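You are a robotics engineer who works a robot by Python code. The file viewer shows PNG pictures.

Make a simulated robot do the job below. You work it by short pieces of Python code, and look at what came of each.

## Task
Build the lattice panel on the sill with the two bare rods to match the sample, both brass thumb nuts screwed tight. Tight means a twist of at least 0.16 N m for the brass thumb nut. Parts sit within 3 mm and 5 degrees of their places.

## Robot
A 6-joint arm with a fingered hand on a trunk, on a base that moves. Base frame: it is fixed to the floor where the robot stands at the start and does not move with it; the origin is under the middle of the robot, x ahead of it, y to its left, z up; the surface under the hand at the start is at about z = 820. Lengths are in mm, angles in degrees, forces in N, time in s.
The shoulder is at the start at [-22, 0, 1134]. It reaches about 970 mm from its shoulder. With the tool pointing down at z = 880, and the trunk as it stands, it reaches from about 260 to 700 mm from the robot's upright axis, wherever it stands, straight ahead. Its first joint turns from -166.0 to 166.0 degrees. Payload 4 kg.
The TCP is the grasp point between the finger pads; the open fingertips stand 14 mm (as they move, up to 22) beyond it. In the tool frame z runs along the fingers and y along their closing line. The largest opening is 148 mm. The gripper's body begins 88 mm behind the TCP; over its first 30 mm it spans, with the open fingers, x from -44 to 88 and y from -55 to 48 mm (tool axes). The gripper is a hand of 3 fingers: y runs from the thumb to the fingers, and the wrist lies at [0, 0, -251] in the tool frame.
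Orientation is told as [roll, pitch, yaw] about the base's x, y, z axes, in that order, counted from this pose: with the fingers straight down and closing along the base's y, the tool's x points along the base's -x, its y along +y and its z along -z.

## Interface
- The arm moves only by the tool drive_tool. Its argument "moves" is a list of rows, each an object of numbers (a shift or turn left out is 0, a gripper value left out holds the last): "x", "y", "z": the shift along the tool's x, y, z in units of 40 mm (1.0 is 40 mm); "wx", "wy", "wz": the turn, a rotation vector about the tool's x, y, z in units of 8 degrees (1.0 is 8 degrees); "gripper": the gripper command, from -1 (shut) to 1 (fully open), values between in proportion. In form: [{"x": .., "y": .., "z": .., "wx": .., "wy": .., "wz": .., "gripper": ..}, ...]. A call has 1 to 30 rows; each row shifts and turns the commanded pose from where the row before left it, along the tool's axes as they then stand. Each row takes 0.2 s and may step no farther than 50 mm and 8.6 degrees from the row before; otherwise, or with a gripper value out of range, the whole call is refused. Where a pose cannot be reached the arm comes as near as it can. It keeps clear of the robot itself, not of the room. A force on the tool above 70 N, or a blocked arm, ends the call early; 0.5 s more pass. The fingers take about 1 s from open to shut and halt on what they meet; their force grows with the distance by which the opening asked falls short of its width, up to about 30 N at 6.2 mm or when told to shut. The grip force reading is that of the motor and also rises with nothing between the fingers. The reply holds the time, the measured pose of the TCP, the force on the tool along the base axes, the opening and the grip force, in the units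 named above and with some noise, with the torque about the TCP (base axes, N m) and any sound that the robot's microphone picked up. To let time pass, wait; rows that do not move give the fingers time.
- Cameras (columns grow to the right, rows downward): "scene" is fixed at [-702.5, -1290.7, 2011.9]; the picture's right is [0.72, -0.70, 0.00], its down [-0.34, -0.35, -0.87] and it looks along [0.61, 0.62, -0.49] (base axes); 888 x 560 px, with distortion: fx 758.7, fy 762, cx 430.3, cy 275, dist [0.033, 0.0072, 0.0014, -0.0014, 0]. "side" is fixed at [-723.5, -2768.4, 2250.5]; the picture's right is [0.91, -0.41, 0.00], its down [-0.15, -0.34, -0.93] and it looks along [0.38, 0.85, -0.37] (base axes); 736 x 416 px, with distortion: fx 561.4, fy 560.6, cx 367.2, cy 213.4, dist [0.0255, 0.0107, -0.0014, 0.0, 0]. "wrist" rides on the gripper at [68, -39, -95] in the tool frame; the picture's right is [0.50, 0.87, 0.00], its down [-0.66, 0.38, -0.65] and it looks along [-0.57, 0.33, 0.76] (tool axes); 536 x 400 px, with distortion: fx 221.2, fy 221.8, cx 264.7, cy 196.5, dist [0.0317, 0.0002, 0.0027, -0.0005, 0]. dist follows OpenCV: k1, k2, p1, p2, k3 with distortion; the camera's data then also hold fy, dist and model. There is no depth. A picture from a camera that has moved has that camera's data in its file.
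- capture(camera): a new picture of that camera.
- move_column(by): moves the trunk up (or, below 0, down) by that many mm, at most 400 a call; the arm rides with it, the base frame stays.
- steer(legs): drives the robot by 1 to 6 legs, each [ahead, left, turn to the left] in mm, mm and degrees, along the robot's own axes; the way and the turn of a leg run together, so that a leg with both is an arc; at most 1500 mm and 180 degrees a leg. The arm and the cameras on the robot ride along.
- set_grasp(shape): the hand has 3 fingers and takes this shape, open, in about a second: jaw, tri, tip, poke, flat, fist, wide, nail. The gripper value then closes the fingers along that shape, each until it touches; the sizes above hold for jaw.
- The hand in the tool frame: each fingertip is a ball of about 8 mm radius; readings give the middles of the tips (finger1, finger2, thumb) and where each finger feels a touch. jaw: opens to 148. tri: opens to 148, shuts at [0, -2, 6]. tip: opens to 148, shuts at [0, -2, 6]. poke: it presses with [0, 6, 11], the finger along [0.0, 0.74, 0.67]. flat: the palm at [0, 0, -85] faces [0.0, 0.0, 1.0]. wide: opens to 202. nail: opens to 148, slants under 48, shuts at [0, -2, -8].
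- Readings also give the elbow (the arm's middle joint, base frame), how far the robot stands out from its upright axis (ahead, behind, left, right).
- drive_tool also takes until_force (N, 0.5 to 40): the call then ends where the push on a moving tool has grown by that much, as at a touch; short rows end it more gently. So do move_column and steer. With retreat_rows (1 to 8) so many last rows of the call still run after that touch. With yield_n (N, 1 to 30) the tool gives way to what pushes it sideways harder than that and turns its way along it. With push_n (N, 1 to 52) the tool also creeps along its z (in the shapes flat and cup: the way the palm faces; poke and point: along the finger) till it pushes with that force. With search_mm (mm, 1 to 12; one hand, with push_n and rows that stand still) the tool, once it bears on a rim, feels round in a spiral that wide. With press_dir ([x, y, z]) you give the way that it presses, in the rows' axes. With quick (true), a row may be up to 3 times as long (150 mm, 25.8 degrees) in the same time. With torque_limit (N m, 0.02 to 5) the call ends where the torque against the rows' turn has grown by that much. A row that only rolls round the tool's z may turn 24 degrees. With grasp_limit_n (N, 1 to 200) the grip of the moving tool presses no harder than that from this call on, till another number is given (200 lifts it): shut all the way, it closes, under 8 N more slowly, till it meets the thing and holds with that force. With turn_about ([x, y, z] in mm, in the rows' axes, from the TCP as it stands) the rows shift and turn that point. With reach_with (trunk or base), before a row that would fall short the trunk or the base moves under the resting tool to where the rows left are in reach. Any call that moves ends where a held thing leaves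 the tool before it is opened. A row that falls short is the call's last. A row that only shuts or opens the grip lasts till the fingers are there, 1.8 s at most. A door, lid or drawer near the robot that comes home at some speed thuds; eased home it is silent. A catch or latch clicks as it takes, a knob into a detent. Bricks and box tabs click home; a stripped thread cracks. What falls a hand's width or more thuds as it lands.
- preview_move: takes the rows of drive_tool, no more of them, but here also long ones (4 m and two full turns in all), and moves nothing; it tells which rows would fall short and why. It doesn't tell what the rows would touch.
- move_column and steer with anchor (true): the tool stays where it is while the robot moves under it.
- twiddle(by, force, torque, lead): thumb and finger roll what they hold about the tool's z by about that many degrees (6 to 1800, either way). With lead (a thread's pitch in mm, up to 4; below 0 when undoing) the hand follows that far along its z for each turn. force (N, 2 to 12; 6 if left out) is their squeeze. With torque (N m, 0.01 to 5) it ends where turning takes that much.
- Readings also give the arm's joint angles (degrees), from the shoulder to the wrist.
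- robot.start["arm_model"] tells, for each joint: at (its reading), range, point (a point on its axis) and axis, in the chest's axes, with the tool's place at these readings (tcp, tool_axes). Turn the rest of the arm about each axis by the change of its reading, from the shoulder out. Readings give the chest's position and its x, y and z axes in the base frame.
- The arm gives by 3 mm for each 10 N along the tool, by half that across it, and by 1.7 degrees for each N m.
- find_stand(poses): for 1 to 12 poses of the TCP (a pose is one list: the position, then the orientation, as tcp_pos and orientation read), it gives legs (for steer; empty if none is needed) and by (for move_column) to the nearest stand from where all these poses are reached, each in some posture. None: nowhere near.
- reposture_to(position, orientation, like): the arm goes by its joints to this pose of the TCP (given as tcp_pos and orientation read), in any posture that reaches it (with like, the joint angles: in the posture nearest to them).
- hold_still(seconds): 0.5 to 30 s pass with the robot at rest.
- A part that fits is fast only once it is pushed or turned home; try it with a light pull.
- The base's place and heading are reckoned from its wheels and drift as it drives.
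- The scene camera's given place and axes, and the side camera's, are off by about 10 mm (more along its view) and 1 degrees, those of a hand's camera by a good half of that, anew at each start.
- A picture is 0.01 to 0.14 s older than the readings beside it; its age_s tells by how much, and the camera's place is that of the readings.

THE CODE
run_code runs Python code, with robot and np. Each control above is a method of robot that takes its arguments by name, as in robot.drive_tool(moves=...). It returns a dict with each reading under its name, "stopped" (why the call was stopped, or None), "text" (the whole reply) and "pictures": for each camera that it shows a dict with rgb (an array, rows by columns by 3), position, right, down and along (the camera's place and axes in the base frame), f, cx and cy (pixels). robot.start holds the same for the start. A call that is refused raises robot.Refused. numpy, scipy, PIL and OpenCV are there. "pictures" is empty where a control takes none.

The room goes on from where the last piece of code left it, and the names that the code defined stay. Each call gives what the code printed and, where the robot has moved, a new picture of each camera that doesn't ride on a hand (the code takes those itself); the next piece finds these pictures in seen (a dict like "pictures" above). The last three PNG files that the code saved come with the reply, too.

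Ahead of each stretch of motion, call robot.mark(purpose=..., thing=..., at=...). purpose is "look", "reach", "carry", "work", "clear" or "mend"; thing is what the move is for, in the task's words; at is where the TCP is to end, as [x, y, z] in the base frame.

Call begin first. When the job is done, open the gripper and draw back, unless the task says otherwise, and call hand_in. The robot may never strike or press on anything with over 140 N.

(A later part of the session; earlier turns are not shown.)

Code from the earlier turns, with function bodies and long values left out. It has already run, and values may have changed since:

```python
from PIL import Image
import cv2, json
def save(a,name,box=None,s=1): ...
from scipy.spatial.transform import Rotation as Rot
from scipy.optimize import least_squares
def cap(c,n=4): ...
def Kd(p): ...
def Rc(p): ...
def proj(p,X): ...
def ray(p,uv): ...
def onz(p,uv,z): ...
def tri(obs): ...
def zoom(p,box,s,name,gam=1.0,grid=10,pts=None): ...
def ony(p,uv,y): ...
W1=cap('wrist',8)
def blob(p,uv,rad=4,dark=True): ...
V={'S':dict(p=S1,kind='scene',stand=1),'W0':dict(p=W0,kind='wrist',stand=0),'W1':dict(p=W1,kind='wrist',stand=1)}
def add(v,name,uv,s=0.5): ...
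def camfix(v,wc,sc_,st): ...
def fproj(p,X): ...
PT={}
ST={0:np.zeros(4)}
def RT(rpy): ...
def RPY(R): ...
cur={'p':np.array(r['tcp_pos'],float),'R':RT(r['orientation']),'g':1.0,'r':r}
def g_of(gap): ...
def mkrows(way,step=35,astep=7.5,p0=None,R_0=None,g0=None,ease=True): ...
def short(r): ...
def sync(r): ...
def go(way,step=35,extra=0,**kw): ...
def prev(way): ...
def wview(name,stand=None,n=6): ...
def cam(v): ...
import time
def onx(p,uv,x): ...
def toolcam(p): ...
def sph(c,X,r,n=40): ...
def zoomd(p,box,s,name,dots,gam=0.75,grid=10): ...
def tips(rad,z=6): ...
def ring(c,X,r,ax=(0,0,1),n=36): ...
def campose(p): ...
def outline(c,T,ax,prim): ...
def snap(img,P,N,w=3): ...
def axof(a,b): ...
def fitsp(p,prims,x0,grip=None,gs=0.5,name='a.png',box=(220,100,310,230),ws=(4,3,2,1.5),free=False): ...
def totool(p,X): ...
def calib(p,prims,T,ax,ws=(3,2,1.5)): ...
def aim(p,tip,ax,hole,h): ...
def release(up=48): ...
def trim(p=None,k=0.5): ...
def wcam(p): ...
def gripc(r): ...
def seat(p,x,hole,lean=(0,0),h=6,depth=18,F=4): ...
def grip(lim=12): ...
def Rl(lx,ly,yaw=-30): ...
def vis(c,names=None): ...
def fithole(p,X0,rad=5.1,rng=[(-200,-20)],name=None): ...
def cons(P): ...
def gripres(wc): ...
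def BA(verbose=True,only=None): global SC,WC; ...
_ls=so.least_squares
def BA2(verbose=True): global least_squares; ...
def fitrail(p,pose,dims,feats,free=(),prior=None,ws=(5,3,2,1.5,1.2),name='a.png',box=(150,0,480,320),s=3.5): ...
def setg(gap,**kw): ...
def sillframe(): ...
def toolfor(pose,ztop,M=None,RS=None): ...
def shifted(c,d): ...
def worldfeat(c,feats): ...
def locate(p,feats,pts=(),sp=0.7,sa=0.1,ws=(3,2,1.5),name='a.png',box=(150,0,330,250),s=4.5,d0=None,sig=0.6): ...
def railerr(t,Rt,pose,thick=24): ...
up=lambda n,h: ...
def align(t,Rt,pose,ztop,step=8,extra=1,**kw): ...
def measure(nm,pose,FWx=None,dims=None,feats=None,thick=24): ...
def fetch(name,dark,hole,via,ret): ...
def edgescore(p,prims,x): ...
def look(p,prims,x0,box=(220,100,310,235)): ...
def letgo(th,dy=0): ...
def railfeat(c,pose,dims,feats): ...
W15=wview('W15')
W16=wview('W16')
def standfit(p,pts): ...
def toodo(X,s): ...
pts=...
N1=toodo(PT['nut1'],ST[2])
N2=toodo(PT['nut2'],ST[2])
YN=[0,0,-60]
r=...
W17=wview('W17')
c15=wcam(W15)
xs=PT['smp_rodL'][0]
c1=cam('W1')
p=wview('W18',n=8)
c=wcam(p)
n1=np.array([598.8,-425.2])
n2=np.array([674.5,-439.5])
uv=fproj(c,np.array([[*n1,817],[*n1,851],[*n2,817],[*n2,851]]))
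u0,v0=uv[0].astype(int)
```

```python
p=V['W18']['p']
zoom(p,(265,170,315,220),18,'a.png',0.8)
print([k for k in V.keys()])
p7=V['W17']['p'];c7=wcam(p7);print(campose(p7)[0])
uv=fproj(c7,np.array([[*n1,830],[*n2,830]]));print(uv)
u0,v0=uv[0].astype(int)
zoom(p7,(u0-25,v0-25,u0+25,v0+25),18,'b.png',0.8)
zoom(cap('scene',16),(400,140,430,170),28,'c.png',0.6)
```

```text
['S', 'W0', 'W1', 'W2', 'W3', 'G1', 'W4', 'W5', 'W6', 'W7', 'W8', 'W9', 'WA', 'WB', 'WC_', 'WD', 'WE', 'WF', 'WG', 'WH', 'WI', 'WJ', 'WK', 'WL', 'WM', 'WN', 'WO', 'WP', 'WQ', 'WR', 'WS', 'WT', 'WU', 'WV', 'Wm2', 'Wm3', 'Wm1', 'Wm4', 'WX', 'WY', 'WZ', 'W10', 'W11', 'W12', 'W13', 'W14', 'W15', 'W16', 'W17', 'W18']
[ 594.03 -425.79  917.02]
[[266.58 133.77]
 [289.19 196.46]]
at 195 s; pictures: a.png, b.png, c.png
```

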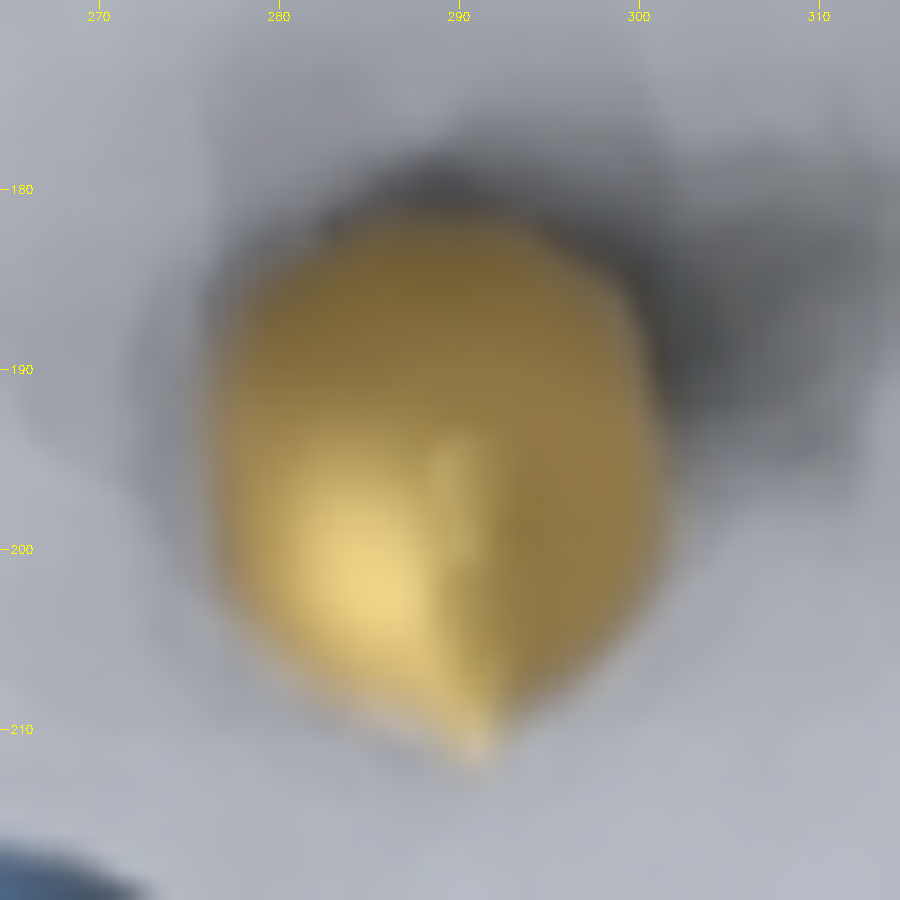

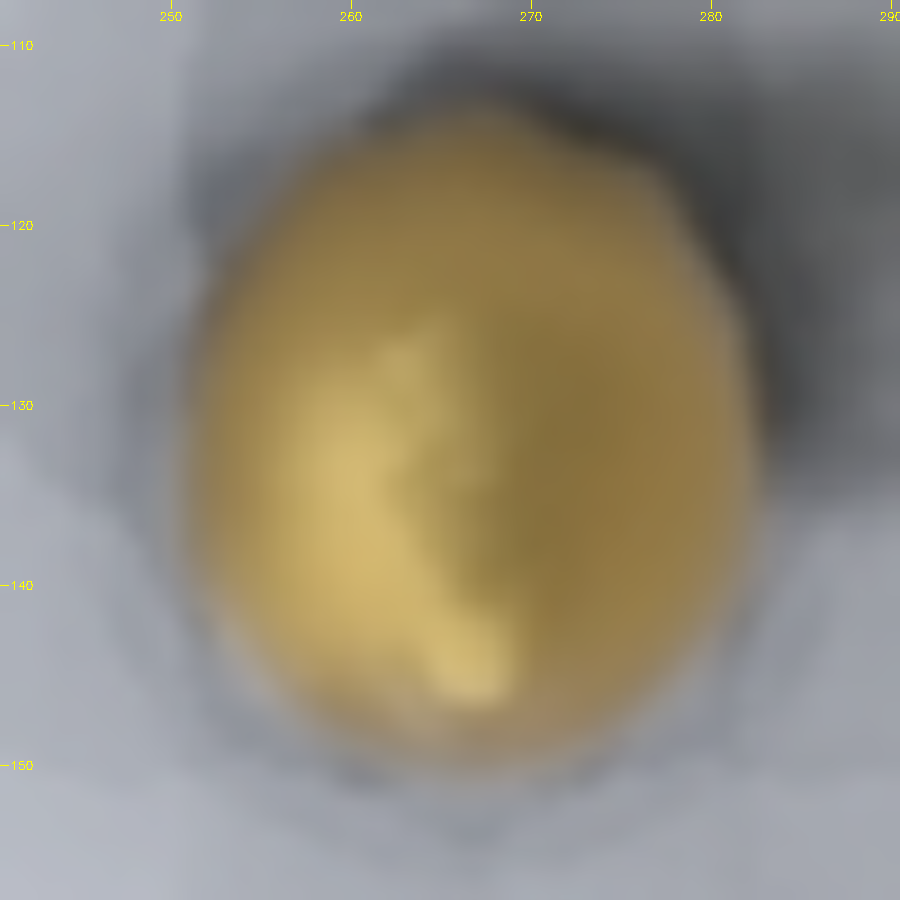

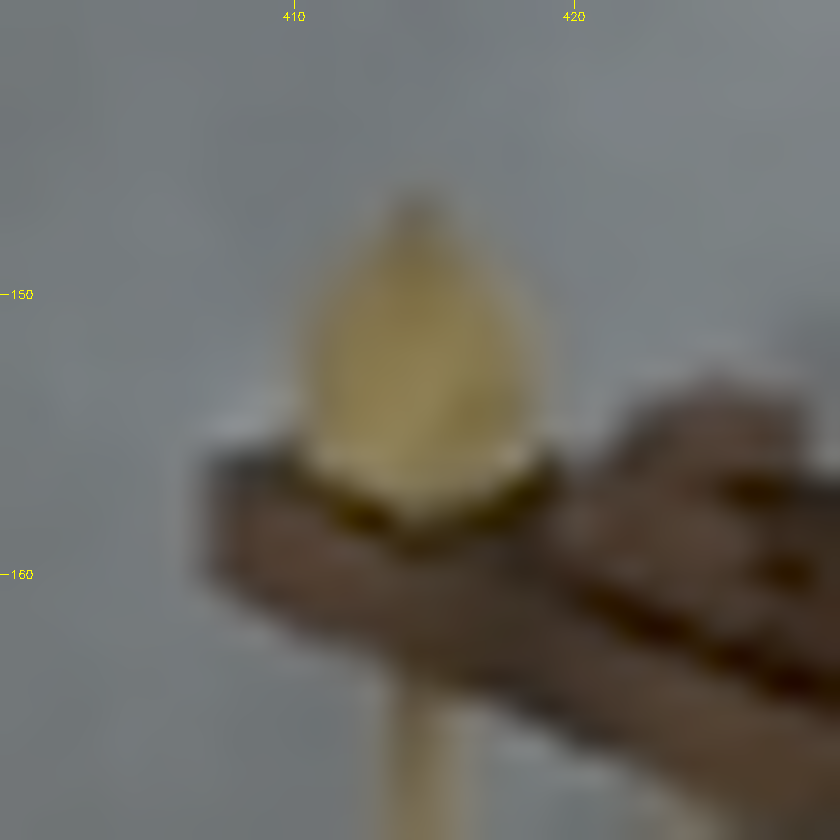

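```python
tgt=np.array([599.8,-425.2,836.6])
robot.mark(purpose='reach',thing='brass thumb nut',at=tgt.tolist())
r=go([(tgt+[0,0,30],YN,g_of(52),25),(tgt+[0,0,8],YN,g_of(44),12),(tgt,YN,g_of(44),5)],extra=1)
print(r['fingertips'])
p=wview('W19',n=4)
Image.fromarray(cv2.resize(p['rgb'],None,fx=2,fy=2,interpolation=cv2.INTER_CUBIC)).save('a.png')
c=wcam(p);uv=fproj(c,np.array([[*n1,817],[*n1,851]]));print(uv,campose(p)[0])
zoom(p,(205,130,325,250),8,'b.png',0.8,pts=uv)
```

```text
t 196.9 tcp [601.0, -425.3, 836.8] [0.1, 0.2, -59.8] F [0.4, -0.2, -0.4] T [-0.01, 0.01, 0.01] gap 40.9 0.1 stop: None
    ["joints allow a turn about the tool's z of: [250.0, -80.0]"]
[[22.0, 12.7, 5.4], [-21.2, 13.5, 5.0], [0.3, -26.9, 4.7]]
[[266.05 173.64]
 [267.02 212.15]] [ 599.56 -427.33  835.26]
at 197 s; pictures: scene, side, a.png, b.png
```

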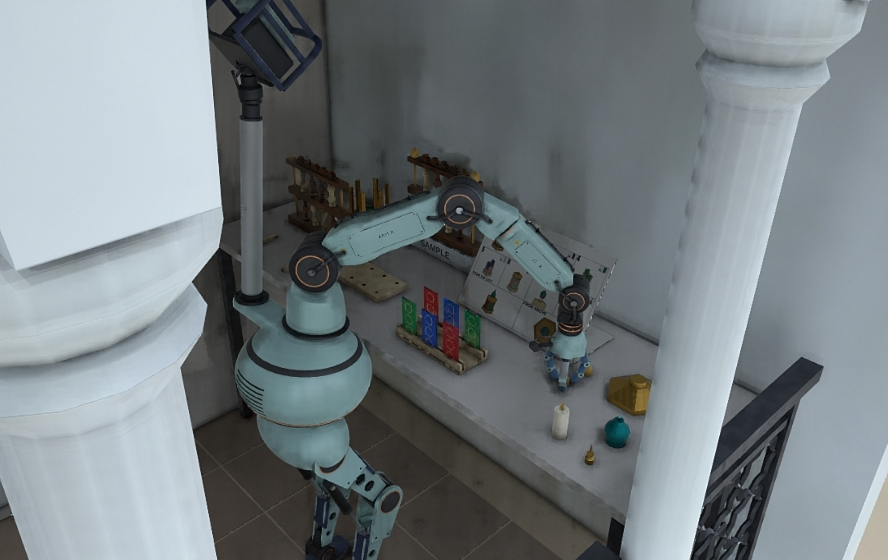

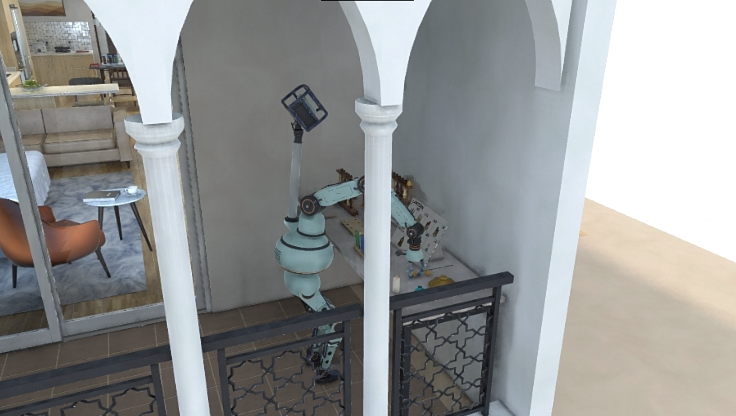

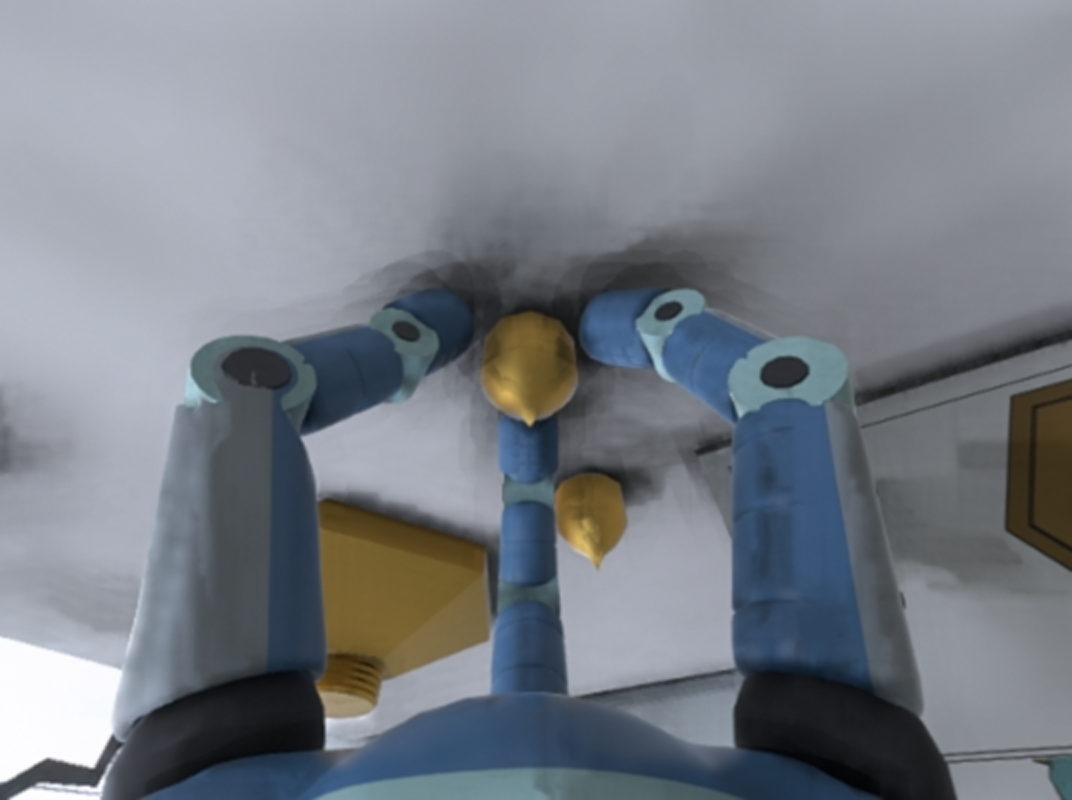

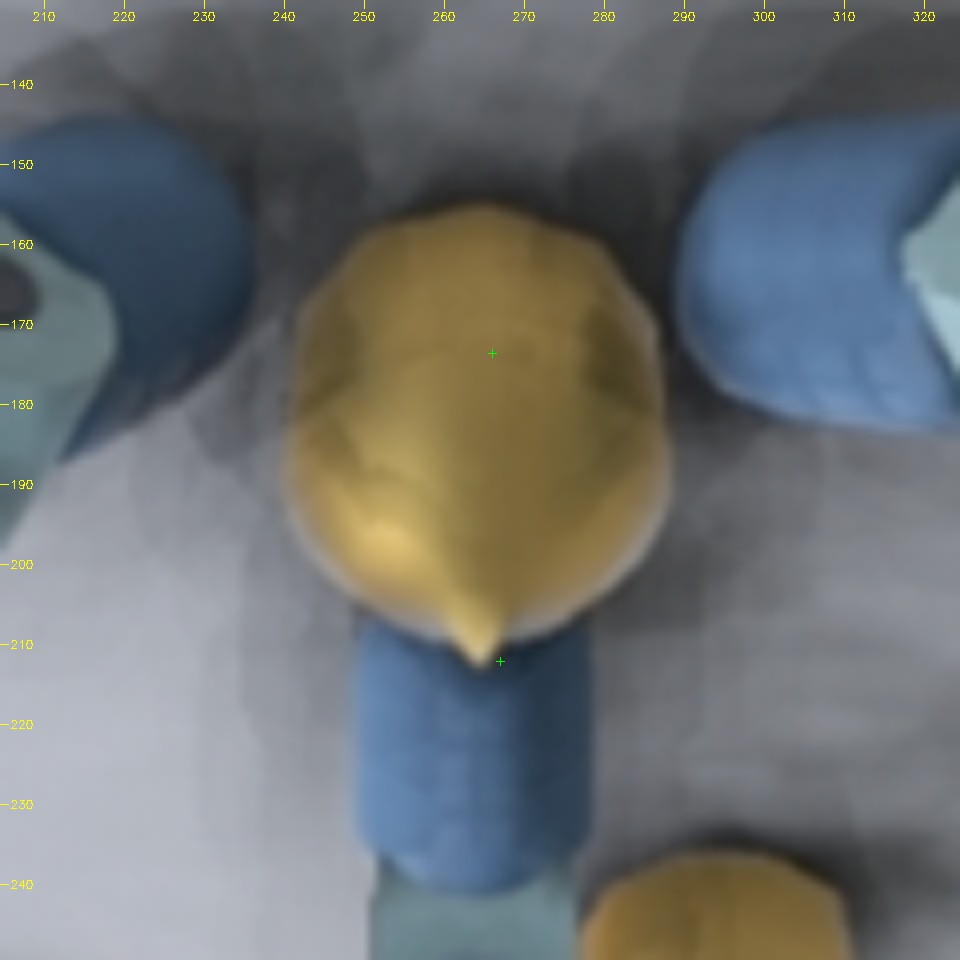

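```python
r=grip(10)
print(r['text'])
p=wview('W20',n=8)
zoom(p,(205,130,325,250),8,'b.png',0.8)
Image.fromarray(cv2.resize(p['rgb'],None,fx=2,fy=2,interpolation=cv2.INTER_CUBIC)).save('a.png')
print(gripc(r))
```

```text
t 198.6 tcp [600.8, -425.1, 836.7] [0.1, 0.2, -59.8] F [-0.6, -0.7, 0.9] T [0.01, 0.02, 0.0] gap 26.0 6.9 stop: None
    ['mean force: [0.01, 0.02, 0.03]', 'touch: [[12.1, 7.0, 4.7], [-10.3, 6.7, 5.4], [1.5, -13.9, 5.8]]', "joints allow a turn about the tool's z of: [250.0, -80.0]"]
[[16.9, 10.3, 4.8], [-15.0, 8.9, 5.1], [0.2, -20.6, 5.9]]
t: 198.6
tcp_pos: [600.8, -425.1, 836.7]
orientation: [0.1, 0.2, -59.8]
wrist_force: [-0.6, -0.7, 0.9]
mean force: [0.01, 0.02, 0.03]
torque: [0.01, 0.02, 0.0]
finger_gap: 26.0
finger_force: 6.9
shape: tip
fingertips: [[16.9, 10.3, 4.8], [-15.0, 8.9, 5.1], [0.2, -20.6, 5.9]]
touch: [[12.1, 7.0, 4.7], [-10.3, 6.7, 5.4], [1.5, -13.9, 5.8]]
joint angles: [49.8, 53.4, 0.0, 76.1, 7.7, 46.3, -85.1]
elbow: [438.9, -206.7, 1300.7]
joints allow a turn about the tool's z of: [250.0, -80.0]
trunk travel left (down, up): [-282.0, 34.0]
robot x, y, heading: [228.0, 39.5, -0.2]
stands out: [430.0, 272.0, 340.0, 529.0]
chest position: [176.3, 41.3, 1137.1]
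chest axes: [[0.9923, -0.0002, -0.1237], [0.0002, 1.0, 0.0], [0.1237, -0.0001, 0.9923]]
[ 1.4  -0.93  5.27]
at 199 s; pictures: scene, side, b.png, a.png
```

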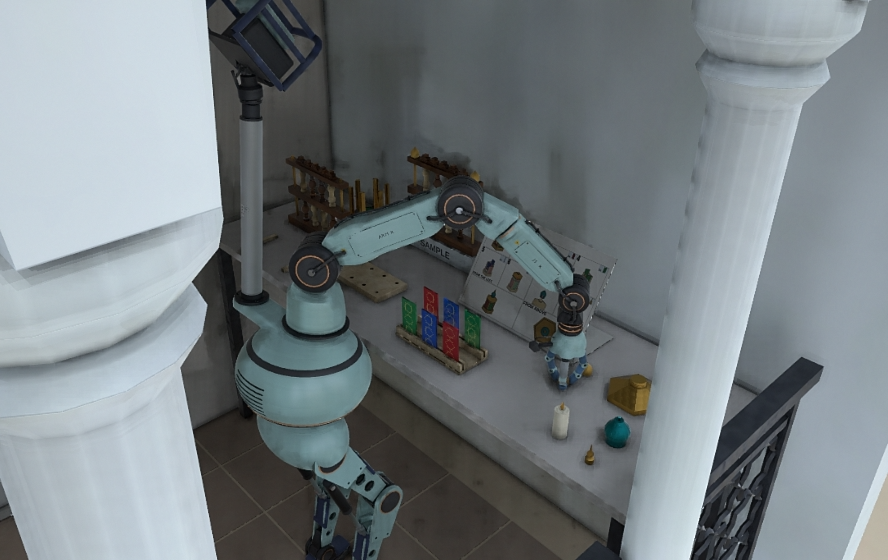

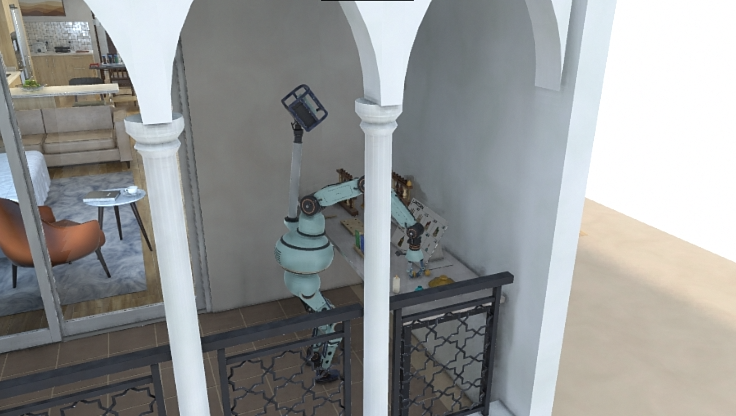

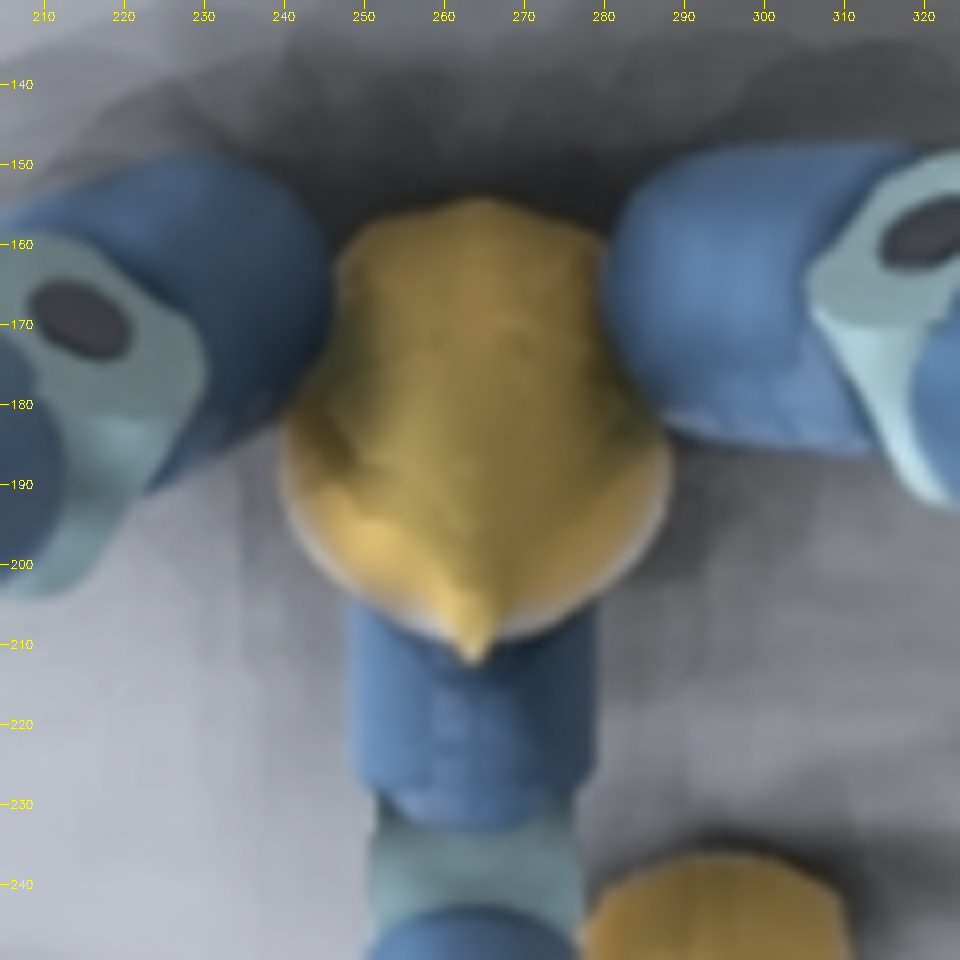

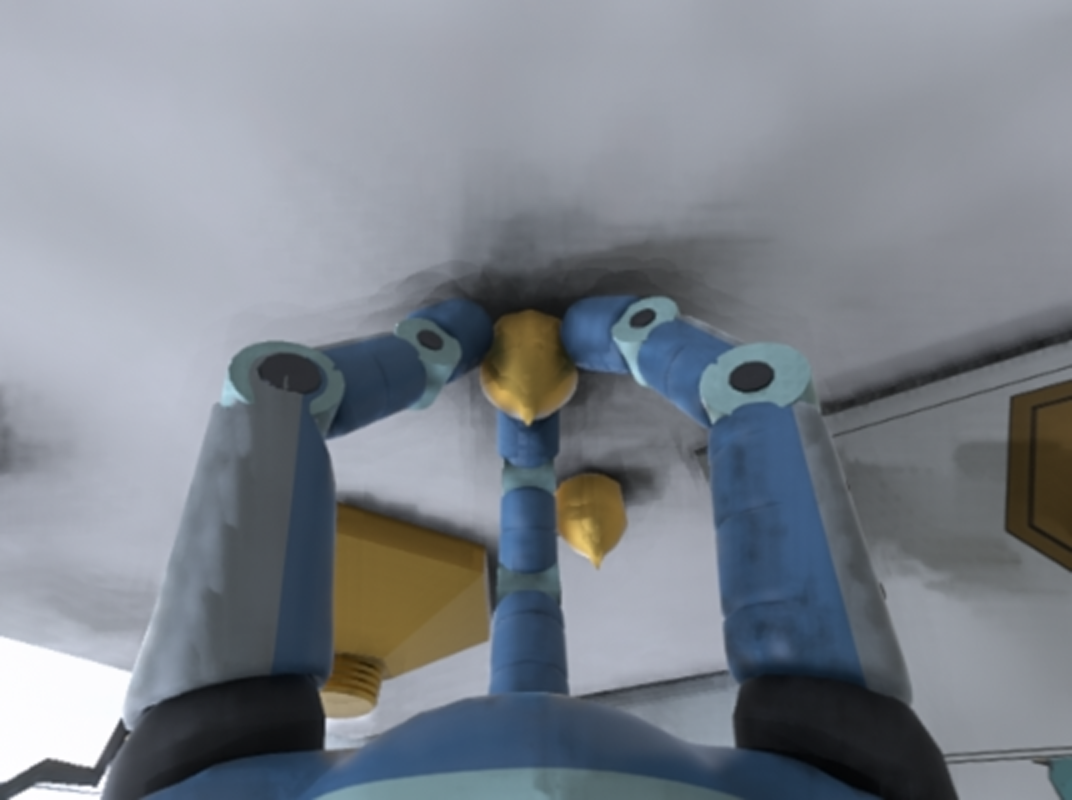

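```python
p=V['W20']['p'];c=toolcam(p)
def onplane(c,uv,n,d):
    rr=ray(c,uv);t=(d-c['position']@n)/(rr@n);return c['position']+rr*t[:,None]
n=np.array([0.5,-0.866,0]);dd=np.array([0.866,0.5,0])
for off in (7,8,9):
    X=onplane(c,np.array([[321.5,158.5],[375.5,188]]),n,off);print('f1',off,[(round(x@dd,1),round(x[2],1)) for x in X])
n=np.array([1.,0,0]);dd=np.array([0,-1.,0])
for off in (7,8,9):
    X=onplane(c,np.array([[214.5,169.5],[144.5,186.5]]),n,off);print('th',off,[(round(x@dd,1),round(x[2],1)) for x in X])
# nut fit
for z in (-15,-16,-17,-18): print(z,onz(c,np.array([[263.7,212.3]]),z))
for zb in (17,18,19,20):
    print(zb,onz(c,np.array([[265,154.3],[251,157.5],[279,158.8]]),zb))
p19=V['W19']['p']
for zb in (17,18,19,20):
    P=onz(c,np.array([[265,155],[250.5,158.8],[279.5,160],[241.7,170],[286.5,171.5]]),zb)
    s=least_squares(lambda x:np.hypot(P[:,0]-x[0],P[:,1]-x[1])-x[2],[0,0,14]);print(zb,s.x,s.fun)
print(PT.keys())
```

```text
f1 7 [(np.float64(36.8), np.float64(-1.4)), (np.float64(50.7), np.float64(-33.2))]
f1 8 [(np.float64(36.9), np.float64(-2.9)), (np.float64(50.5), np.float64(-34.2))]
f1 9 [(np.float64(37.0), np.float64(-4.3)), (np.float64(50.4), np.float64(-35.1))]
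th 7 [(np.float64(31.5), np.float64(-6.9)), (np.float64(53.1), np.float64(-33.5))]
th 8 [(np.float64(31.6), np.float64(-8.2)), (np.float64(52.9), np.float64(-34.5))]
th 9 [(np.float64(31.8), np.float64(-9.6)), (np.float64(52.7), np.float64(-35.5))]
-15 [[  0.66  -0.56 -15.  ]]
-16 [[  1.53  -1.07 -16.  ]]
-17 [[  2.39  -1.57 -17.  ]]
-18 [[  3.26  -2.07 -18.  ]]
17 [[ 14.38  -7.51  17.  ]
 [  8.45 -13.56  17.  ]
 [ 15.9    1.15  17.  ]]
18 [[ 13.88  -7.21  18.  ]
 [  7.9  -13.31  18.  ]
 [ 15.41   1.53  18.  ]]
19 [[ 13.39  -6.92  19.  ]
 [  7.35 -13.07  19.  ]
 [ 14.93   1.9   19.  ]]
20 [[ 12.89  -6.62  20.  ]
 [  6.79 -12.83  20.  ]
 [ 14.44   2.28  20.  ]]
17 [ 1.45 -0.72 14.12] [ 0.03 -0.06  0.02  0.03 -0.02]
18 [ 0.83 -0.36 14.25] [ 0.03 -0.06  0.02  0.03 -0.02]
19 [ 0.22 -0.01 14.37] [ 0.03 -0.06  0.02  0.03 -0.02]
20 [-0.39  0.35 14.5 ] [ 0.03 -0.06  0.02  0.03 -0.02]
dict_keys(['corner', 'h1', 'h2', 'h3', 'h4', 'mid1', 'mid2', 'mid3', 'mid4', 'mid5', 'nut1', 'nut2', 'rackFL', 'rodL_base', 'rodL_top', 'rodR_base', 'rodR_top', 'smp_c1', 'smp_c2', 'smp_midL', 'smp_nutL', 'smp_rodL', 'smp_topL', 'sp_back1', 'sp_back2', 'sp_back3', 'sp_backR_top', 'sp_f1', 'sp_f2', 'sp_f3', 'sp_frontR_top', 'toprail_holeR', 'mid6', 'p_blueR', 'p_g2L', 'p_g2R', 'p_redL', 'toprail_holeL', 'm1', 'm2', 'm3', 'm4'])
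at 199 s; pictures: none, as the robot has not moved
```

```python
NUT=np.array([1.0,-0.5,17.8])
rR=toodo(PT['rodR_base'],ST[2]);rRt=toodo(PT['rodR_top'],ST[2]);print(rR,rRt,PT['rodR_top'],PT['rodL_top'])
Y0=[0,0,0]
hov=np.array([rR[0]+1.0,rR[1]+0.5,1128.])
p0=cur['p'].copy()
way=[(p0+[0,0,16],YN,None,8),(p0+[2,8,70],[0,0,-58],None,28),((612,-360,985),[0,0,-52],None,42),((625,-220,1060),[0,0,-43],None,48),((640,60,1125),[0,0,-25],None,48),((650,400,1145),[0,0,-5],None,48),(hov+[0,-30,8],[0,0,-1],None,33),(hov,Y0,None,16)]
rows,_,_,_=mkrows(way);print(len(rows))
prev(way)
```

```text
[652.34 525.68 845.76] [ 652.34  525.68 1066.02] [ 651.41  521.37 1065.9 ] [ 656.98  791.28 1065.89]
30
every row is in reach
fingertips at the last pose, as now bent (base frame): [[638.0, 536.0, 1123.0], [670.0, 535.0, 1123.0], [655.0, 506.0, 1123.0]]
at 199 s; pictures: scene, side
```

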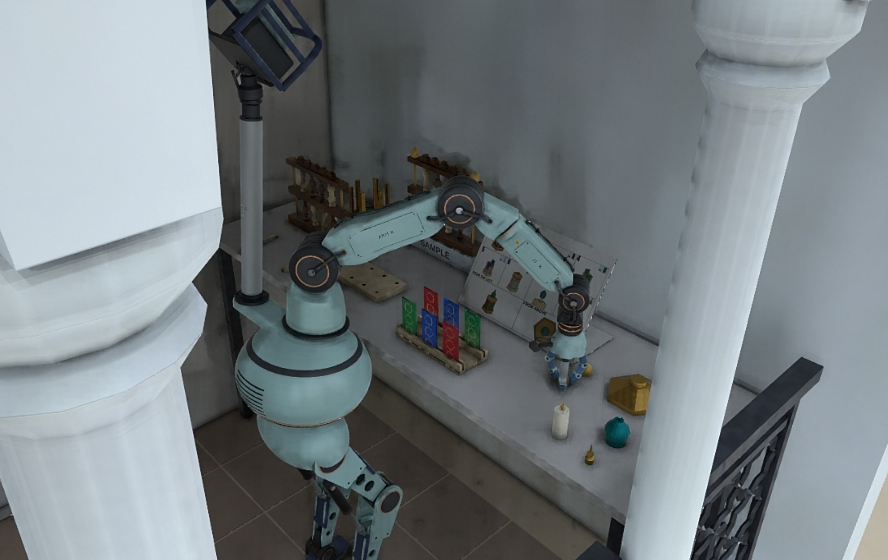

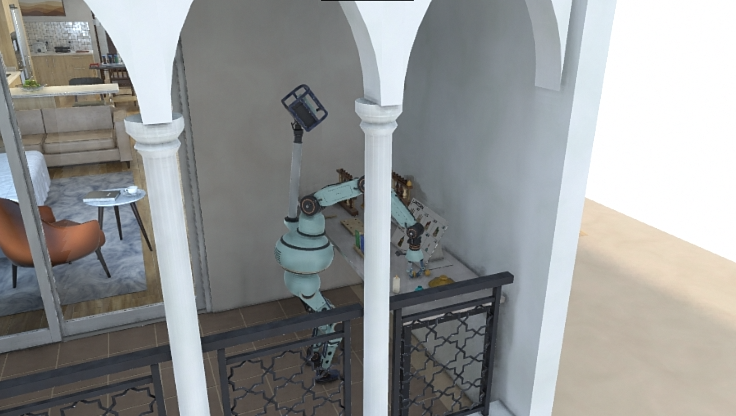

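```python
robot.mark(purpose='carry',thing='brass thumb nut',at=[round(hov[0]),round(hov[1]),1085])
r=go(way)
print(r['fingertips'])
p=wview('W21',n=10);print(campose(p)[0])
c=wcam(p)
uv=fproj(c,np.array([[rR[0],rR[1],1067.6],[rR[0],rR[1],1054.1]]));print(uv)
Image.fromarray(cv2.resize(p['rgb'],None,fx=2,fy=2,interpolation=cv2.INTER_CUBIC)).save('a.png')
zoom(p,(205,100,325,220),8,'b.png',0.8,pts=uv)
```

```text
t 205.1 tcp [656.6, 526.7, 1128.2] [-0.2, 0.0, -0.3] F [0.2, 0.0, -1.9] T [0.01, 0.0, 0.04] gap 24.3 10.3 stop: None
    ['touch: [[12.2, 6.8, 5.0], [-10.5, 7.4, 4.7], [1.4, -14.4, 4.0]]', "joints allow a turn about the tool's z of: [210.0, -130.0]"]
[[16.9, 10.3, 4.8], [-15.2, 9.2, 6.6], [0.1, -18.7, 4.6]]
[ 657.4   526.94 1128.11]
[[265.77 138.02]
 [265.66 130.38]]
at 205 s; pictures: scene, side, a.png, b.png
```

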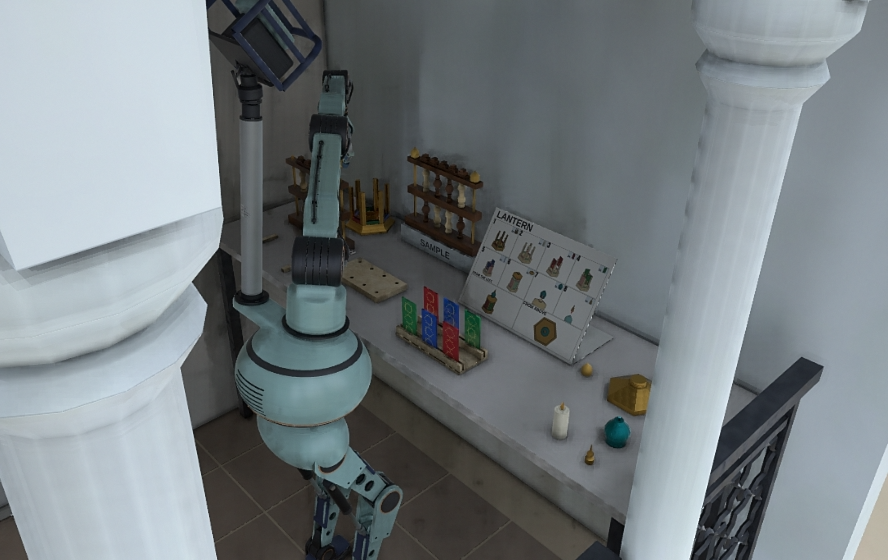

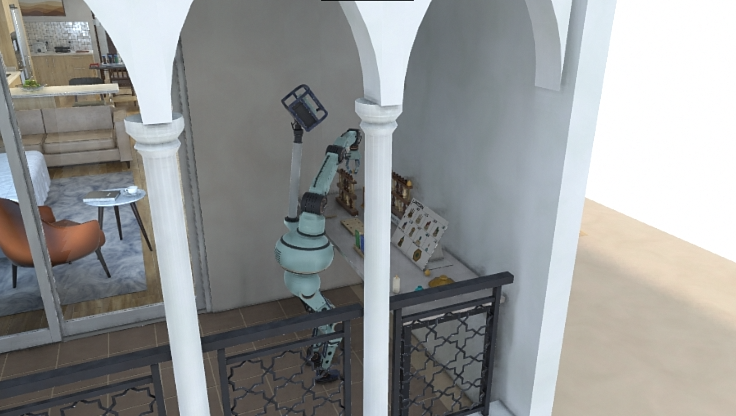

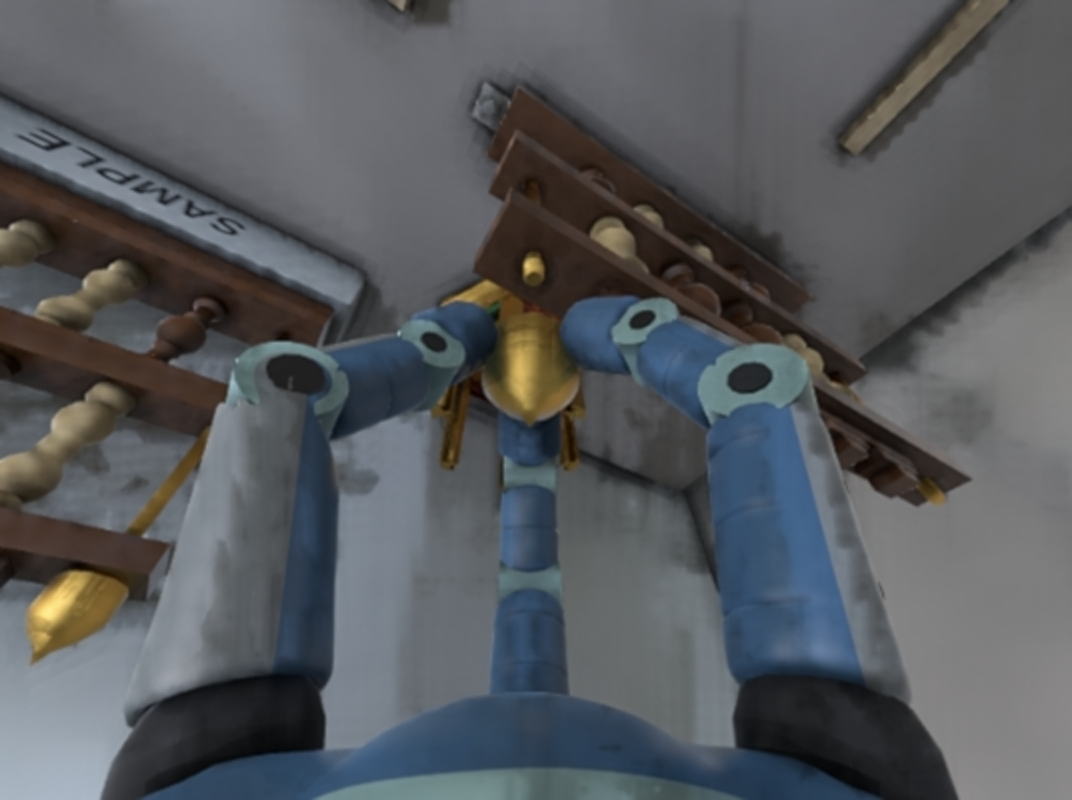

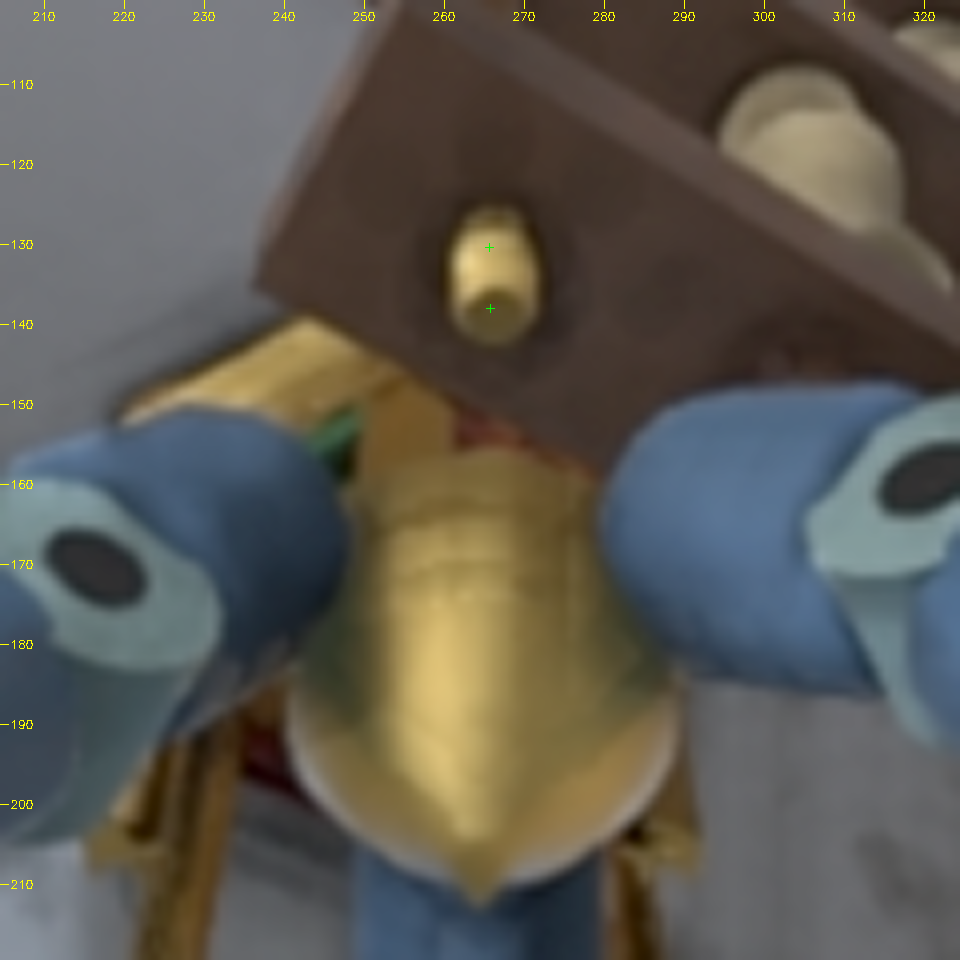

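```python
p=V['W21']['p'];c=toolcam(p)
zoom(p,(250,118,284,152),26,'a.png',0.8)
zoom(p,(235,145,295,220),12,'b.png',0.8)
t,Rt=campose(p);print(t,RPY(Rt))
for zt in (1067.6,1070,1072):
    X=onz(wcam(p),np.array([[266.3,138.8]]),zt)[0];print(zt,X,totool(p,X))
ps=[robot.capture(camera='wrist') for i in range(20)]
print(np.mean([q['tcp_pos'] for q in ps],0) if 'tcp_pos' in ps[0] else ps[0].keys())
print(np.mean([campose(q['pictures']['wrist'])[0] for q in ps],0),np.std([campose(q['pictures']['wrist'])[0] for q in ps],0))
```

```text
[ 657.4   526.94 1128.11] [-0.18 -0.03 -0.39]
1067.6 [ 652.68  526.36 1067.6 ] [ 4.75 -0.43 60.51]
1070 [ 651.66  525.75 1070.  ] [ 5.76 -1.06 58.11]
1072 [ 650.81  525.24 1072.  ] [ 6.6  -1.58 56.12]
dict_keys(['stopped', 'text', 'taken', 'pictures'])
[ 657.4   526.94 1128.11] [0. 0. 0.]
at 205 s; pictures: a.png, b.png
```

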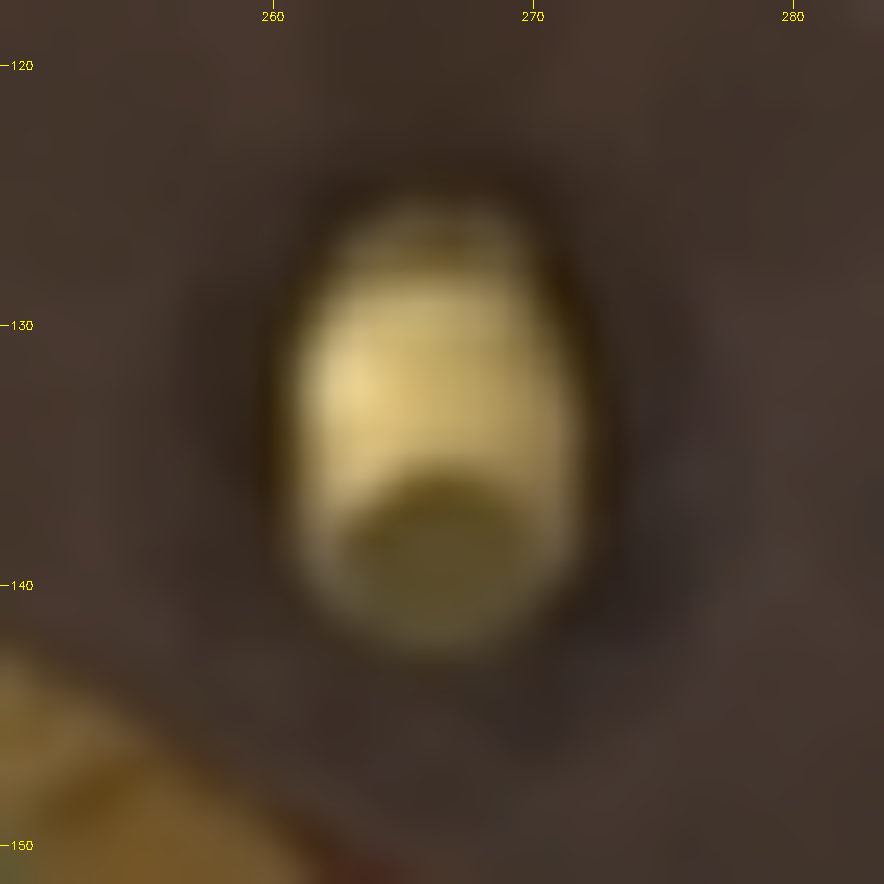

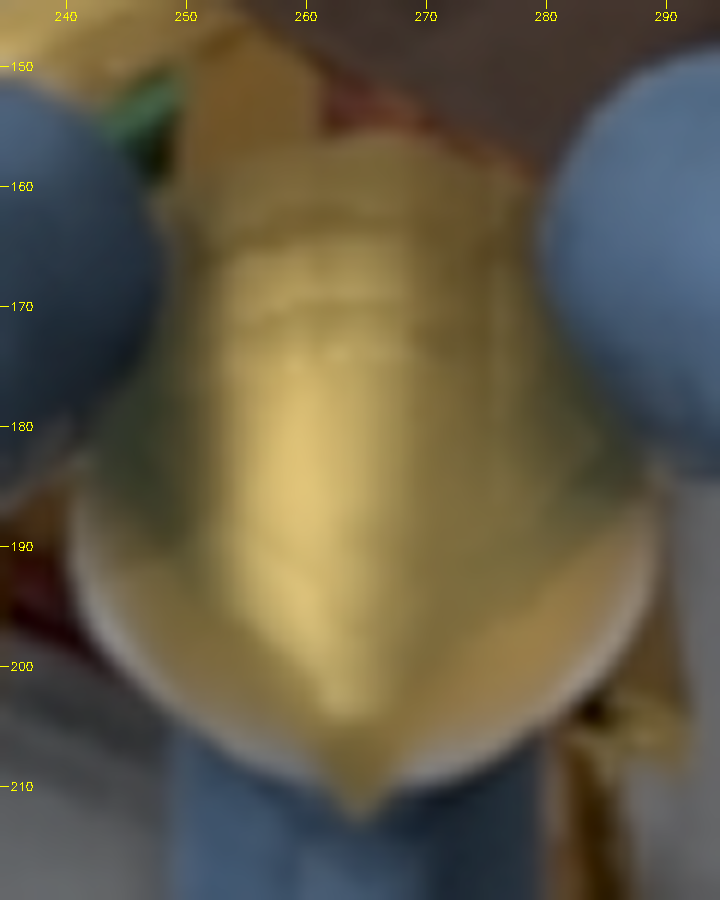

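```python
trim(V['W21']['p'],1.0);print(cur['p'])
A=cur['p']+[-5.4,-1.65,0];A[2]=1096
r=go([(A+[0,0,10],None,None,22),(A,None,None,10)],extra=1)
p=wview('W22',n=8);print(campose(p)[0])
p1=V['W21']['p']
zoom(p1,(225,85,285,145),14,'a.png',0.6)
zoom(p,(215,100,325,220),8,'b.png',0.6)
```

```text
[ 657.    526.82 1128.16]
t 206.1 tcp [650.6, 524.8, 1095.5] [-0.1, 0.0, -0.4] F [-0.2, 0.0, -1.2] T [0.0, 0.06, -0.01] gap 24.5 10.3 stop: None
    ['touch: [[12.1, 7.6, 5.1], [-10.2, 7.8, 5.5], [1.2, -14.1, 5.2]]', "joints allow a turn about the tool's z of: [210.0, -130.0]"]
[ 648.61  524.92 1094.86]
at 206 s; pictures: scene, side, a.png, b.png
```

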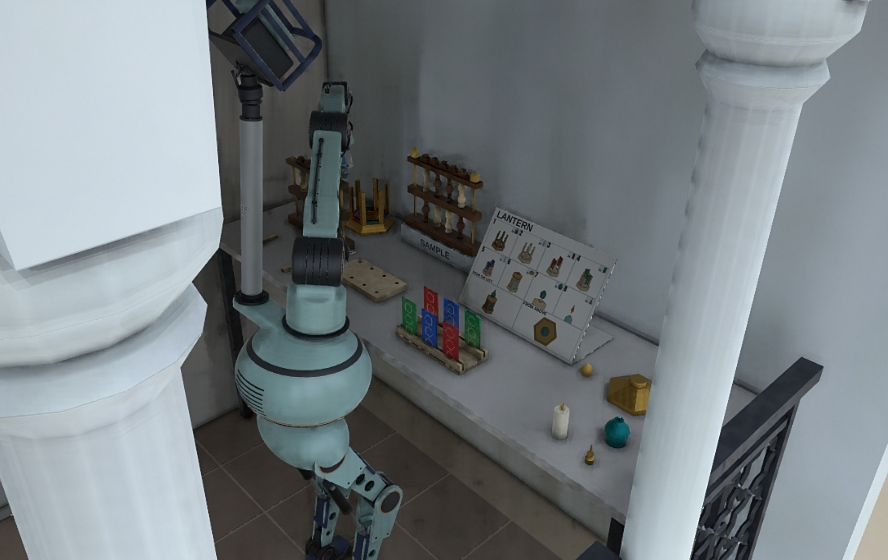

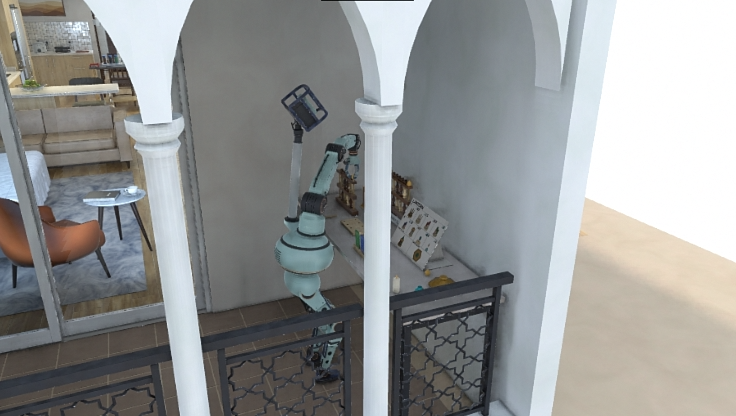

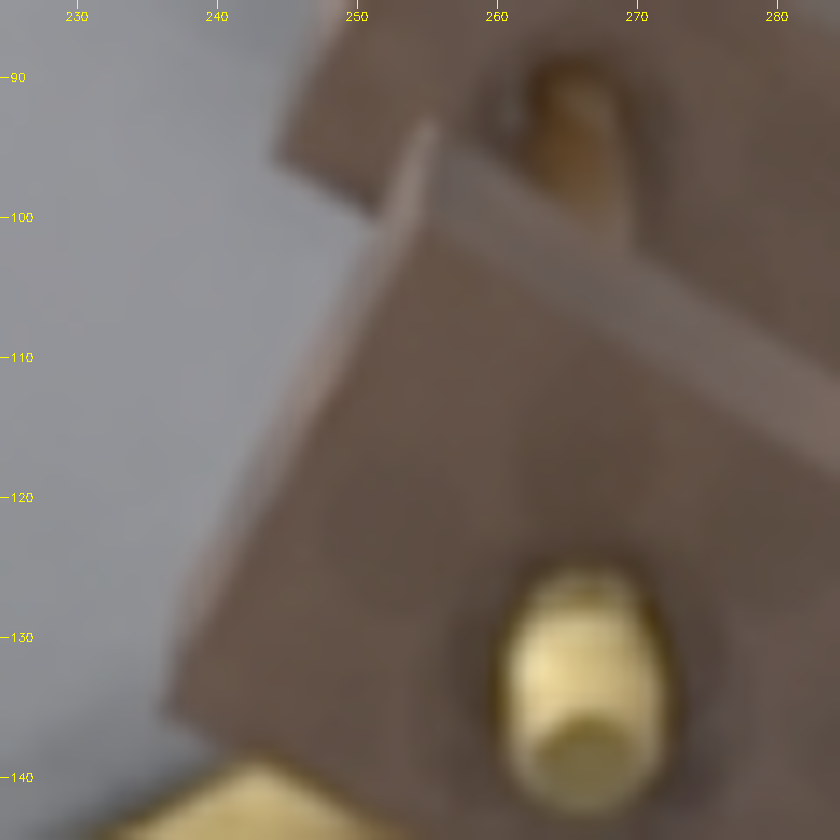

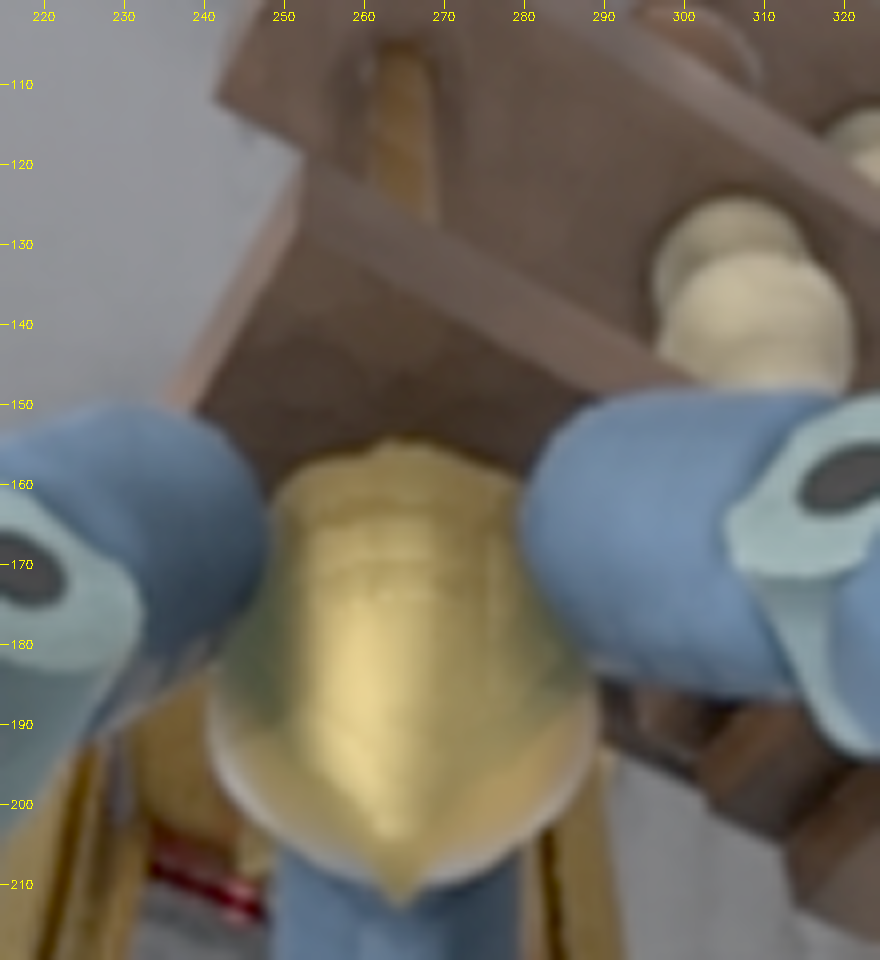

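```python
p1=V['W21']['p'];p2=V['W22']['p']
zoom(p2,(235,110,275,160),18,'a.png',0.6)
C1=onz(wcam(p1),np.array([[254.8,99.8]]),1054.1)[0];Rr=onz(wcam(p1),np.array([[266.3,138.8]]),1067.6)[0];print(C1,Rr-C1)
for zz in (1053.5,1054.1,1054.9):
    C2=onz(wcam(p2),np.array([[252.0,127.8]]),zz)[0];print(C2,totool(p2,C2+Rr-C1))
c=toolcam(p2)
for zb in (18,20.2):
    P=onz(c,np.array([[266,155.2],[251.7,158.3],[279.5,160]]),zb);print(P)
```

```text
[ 635.88  507.03 1054.1 ] [16.8  19.32 13.5 ]
[ 633.65  507.75 1053.5 ] [-1.84  2.15 27.86]
[ 633.4   507.65 1054.1 ] [-1.59  2.05 27.26]
[ 633.08  507.51 1054.9 ] [-1.27  1.91 26.46]
[[ 13.66  -6.4   18.  ]
 [  7.62 -12.7   18.  ]
 [ 14.87   2.23  18.  ]]
[[ 12.56  -5.73  20.2 ]
 [  6.4  -12.15  20.2 ]
 [ 13.79   3.07  20.2 ]]
at 206 s; pictures: a.png
```

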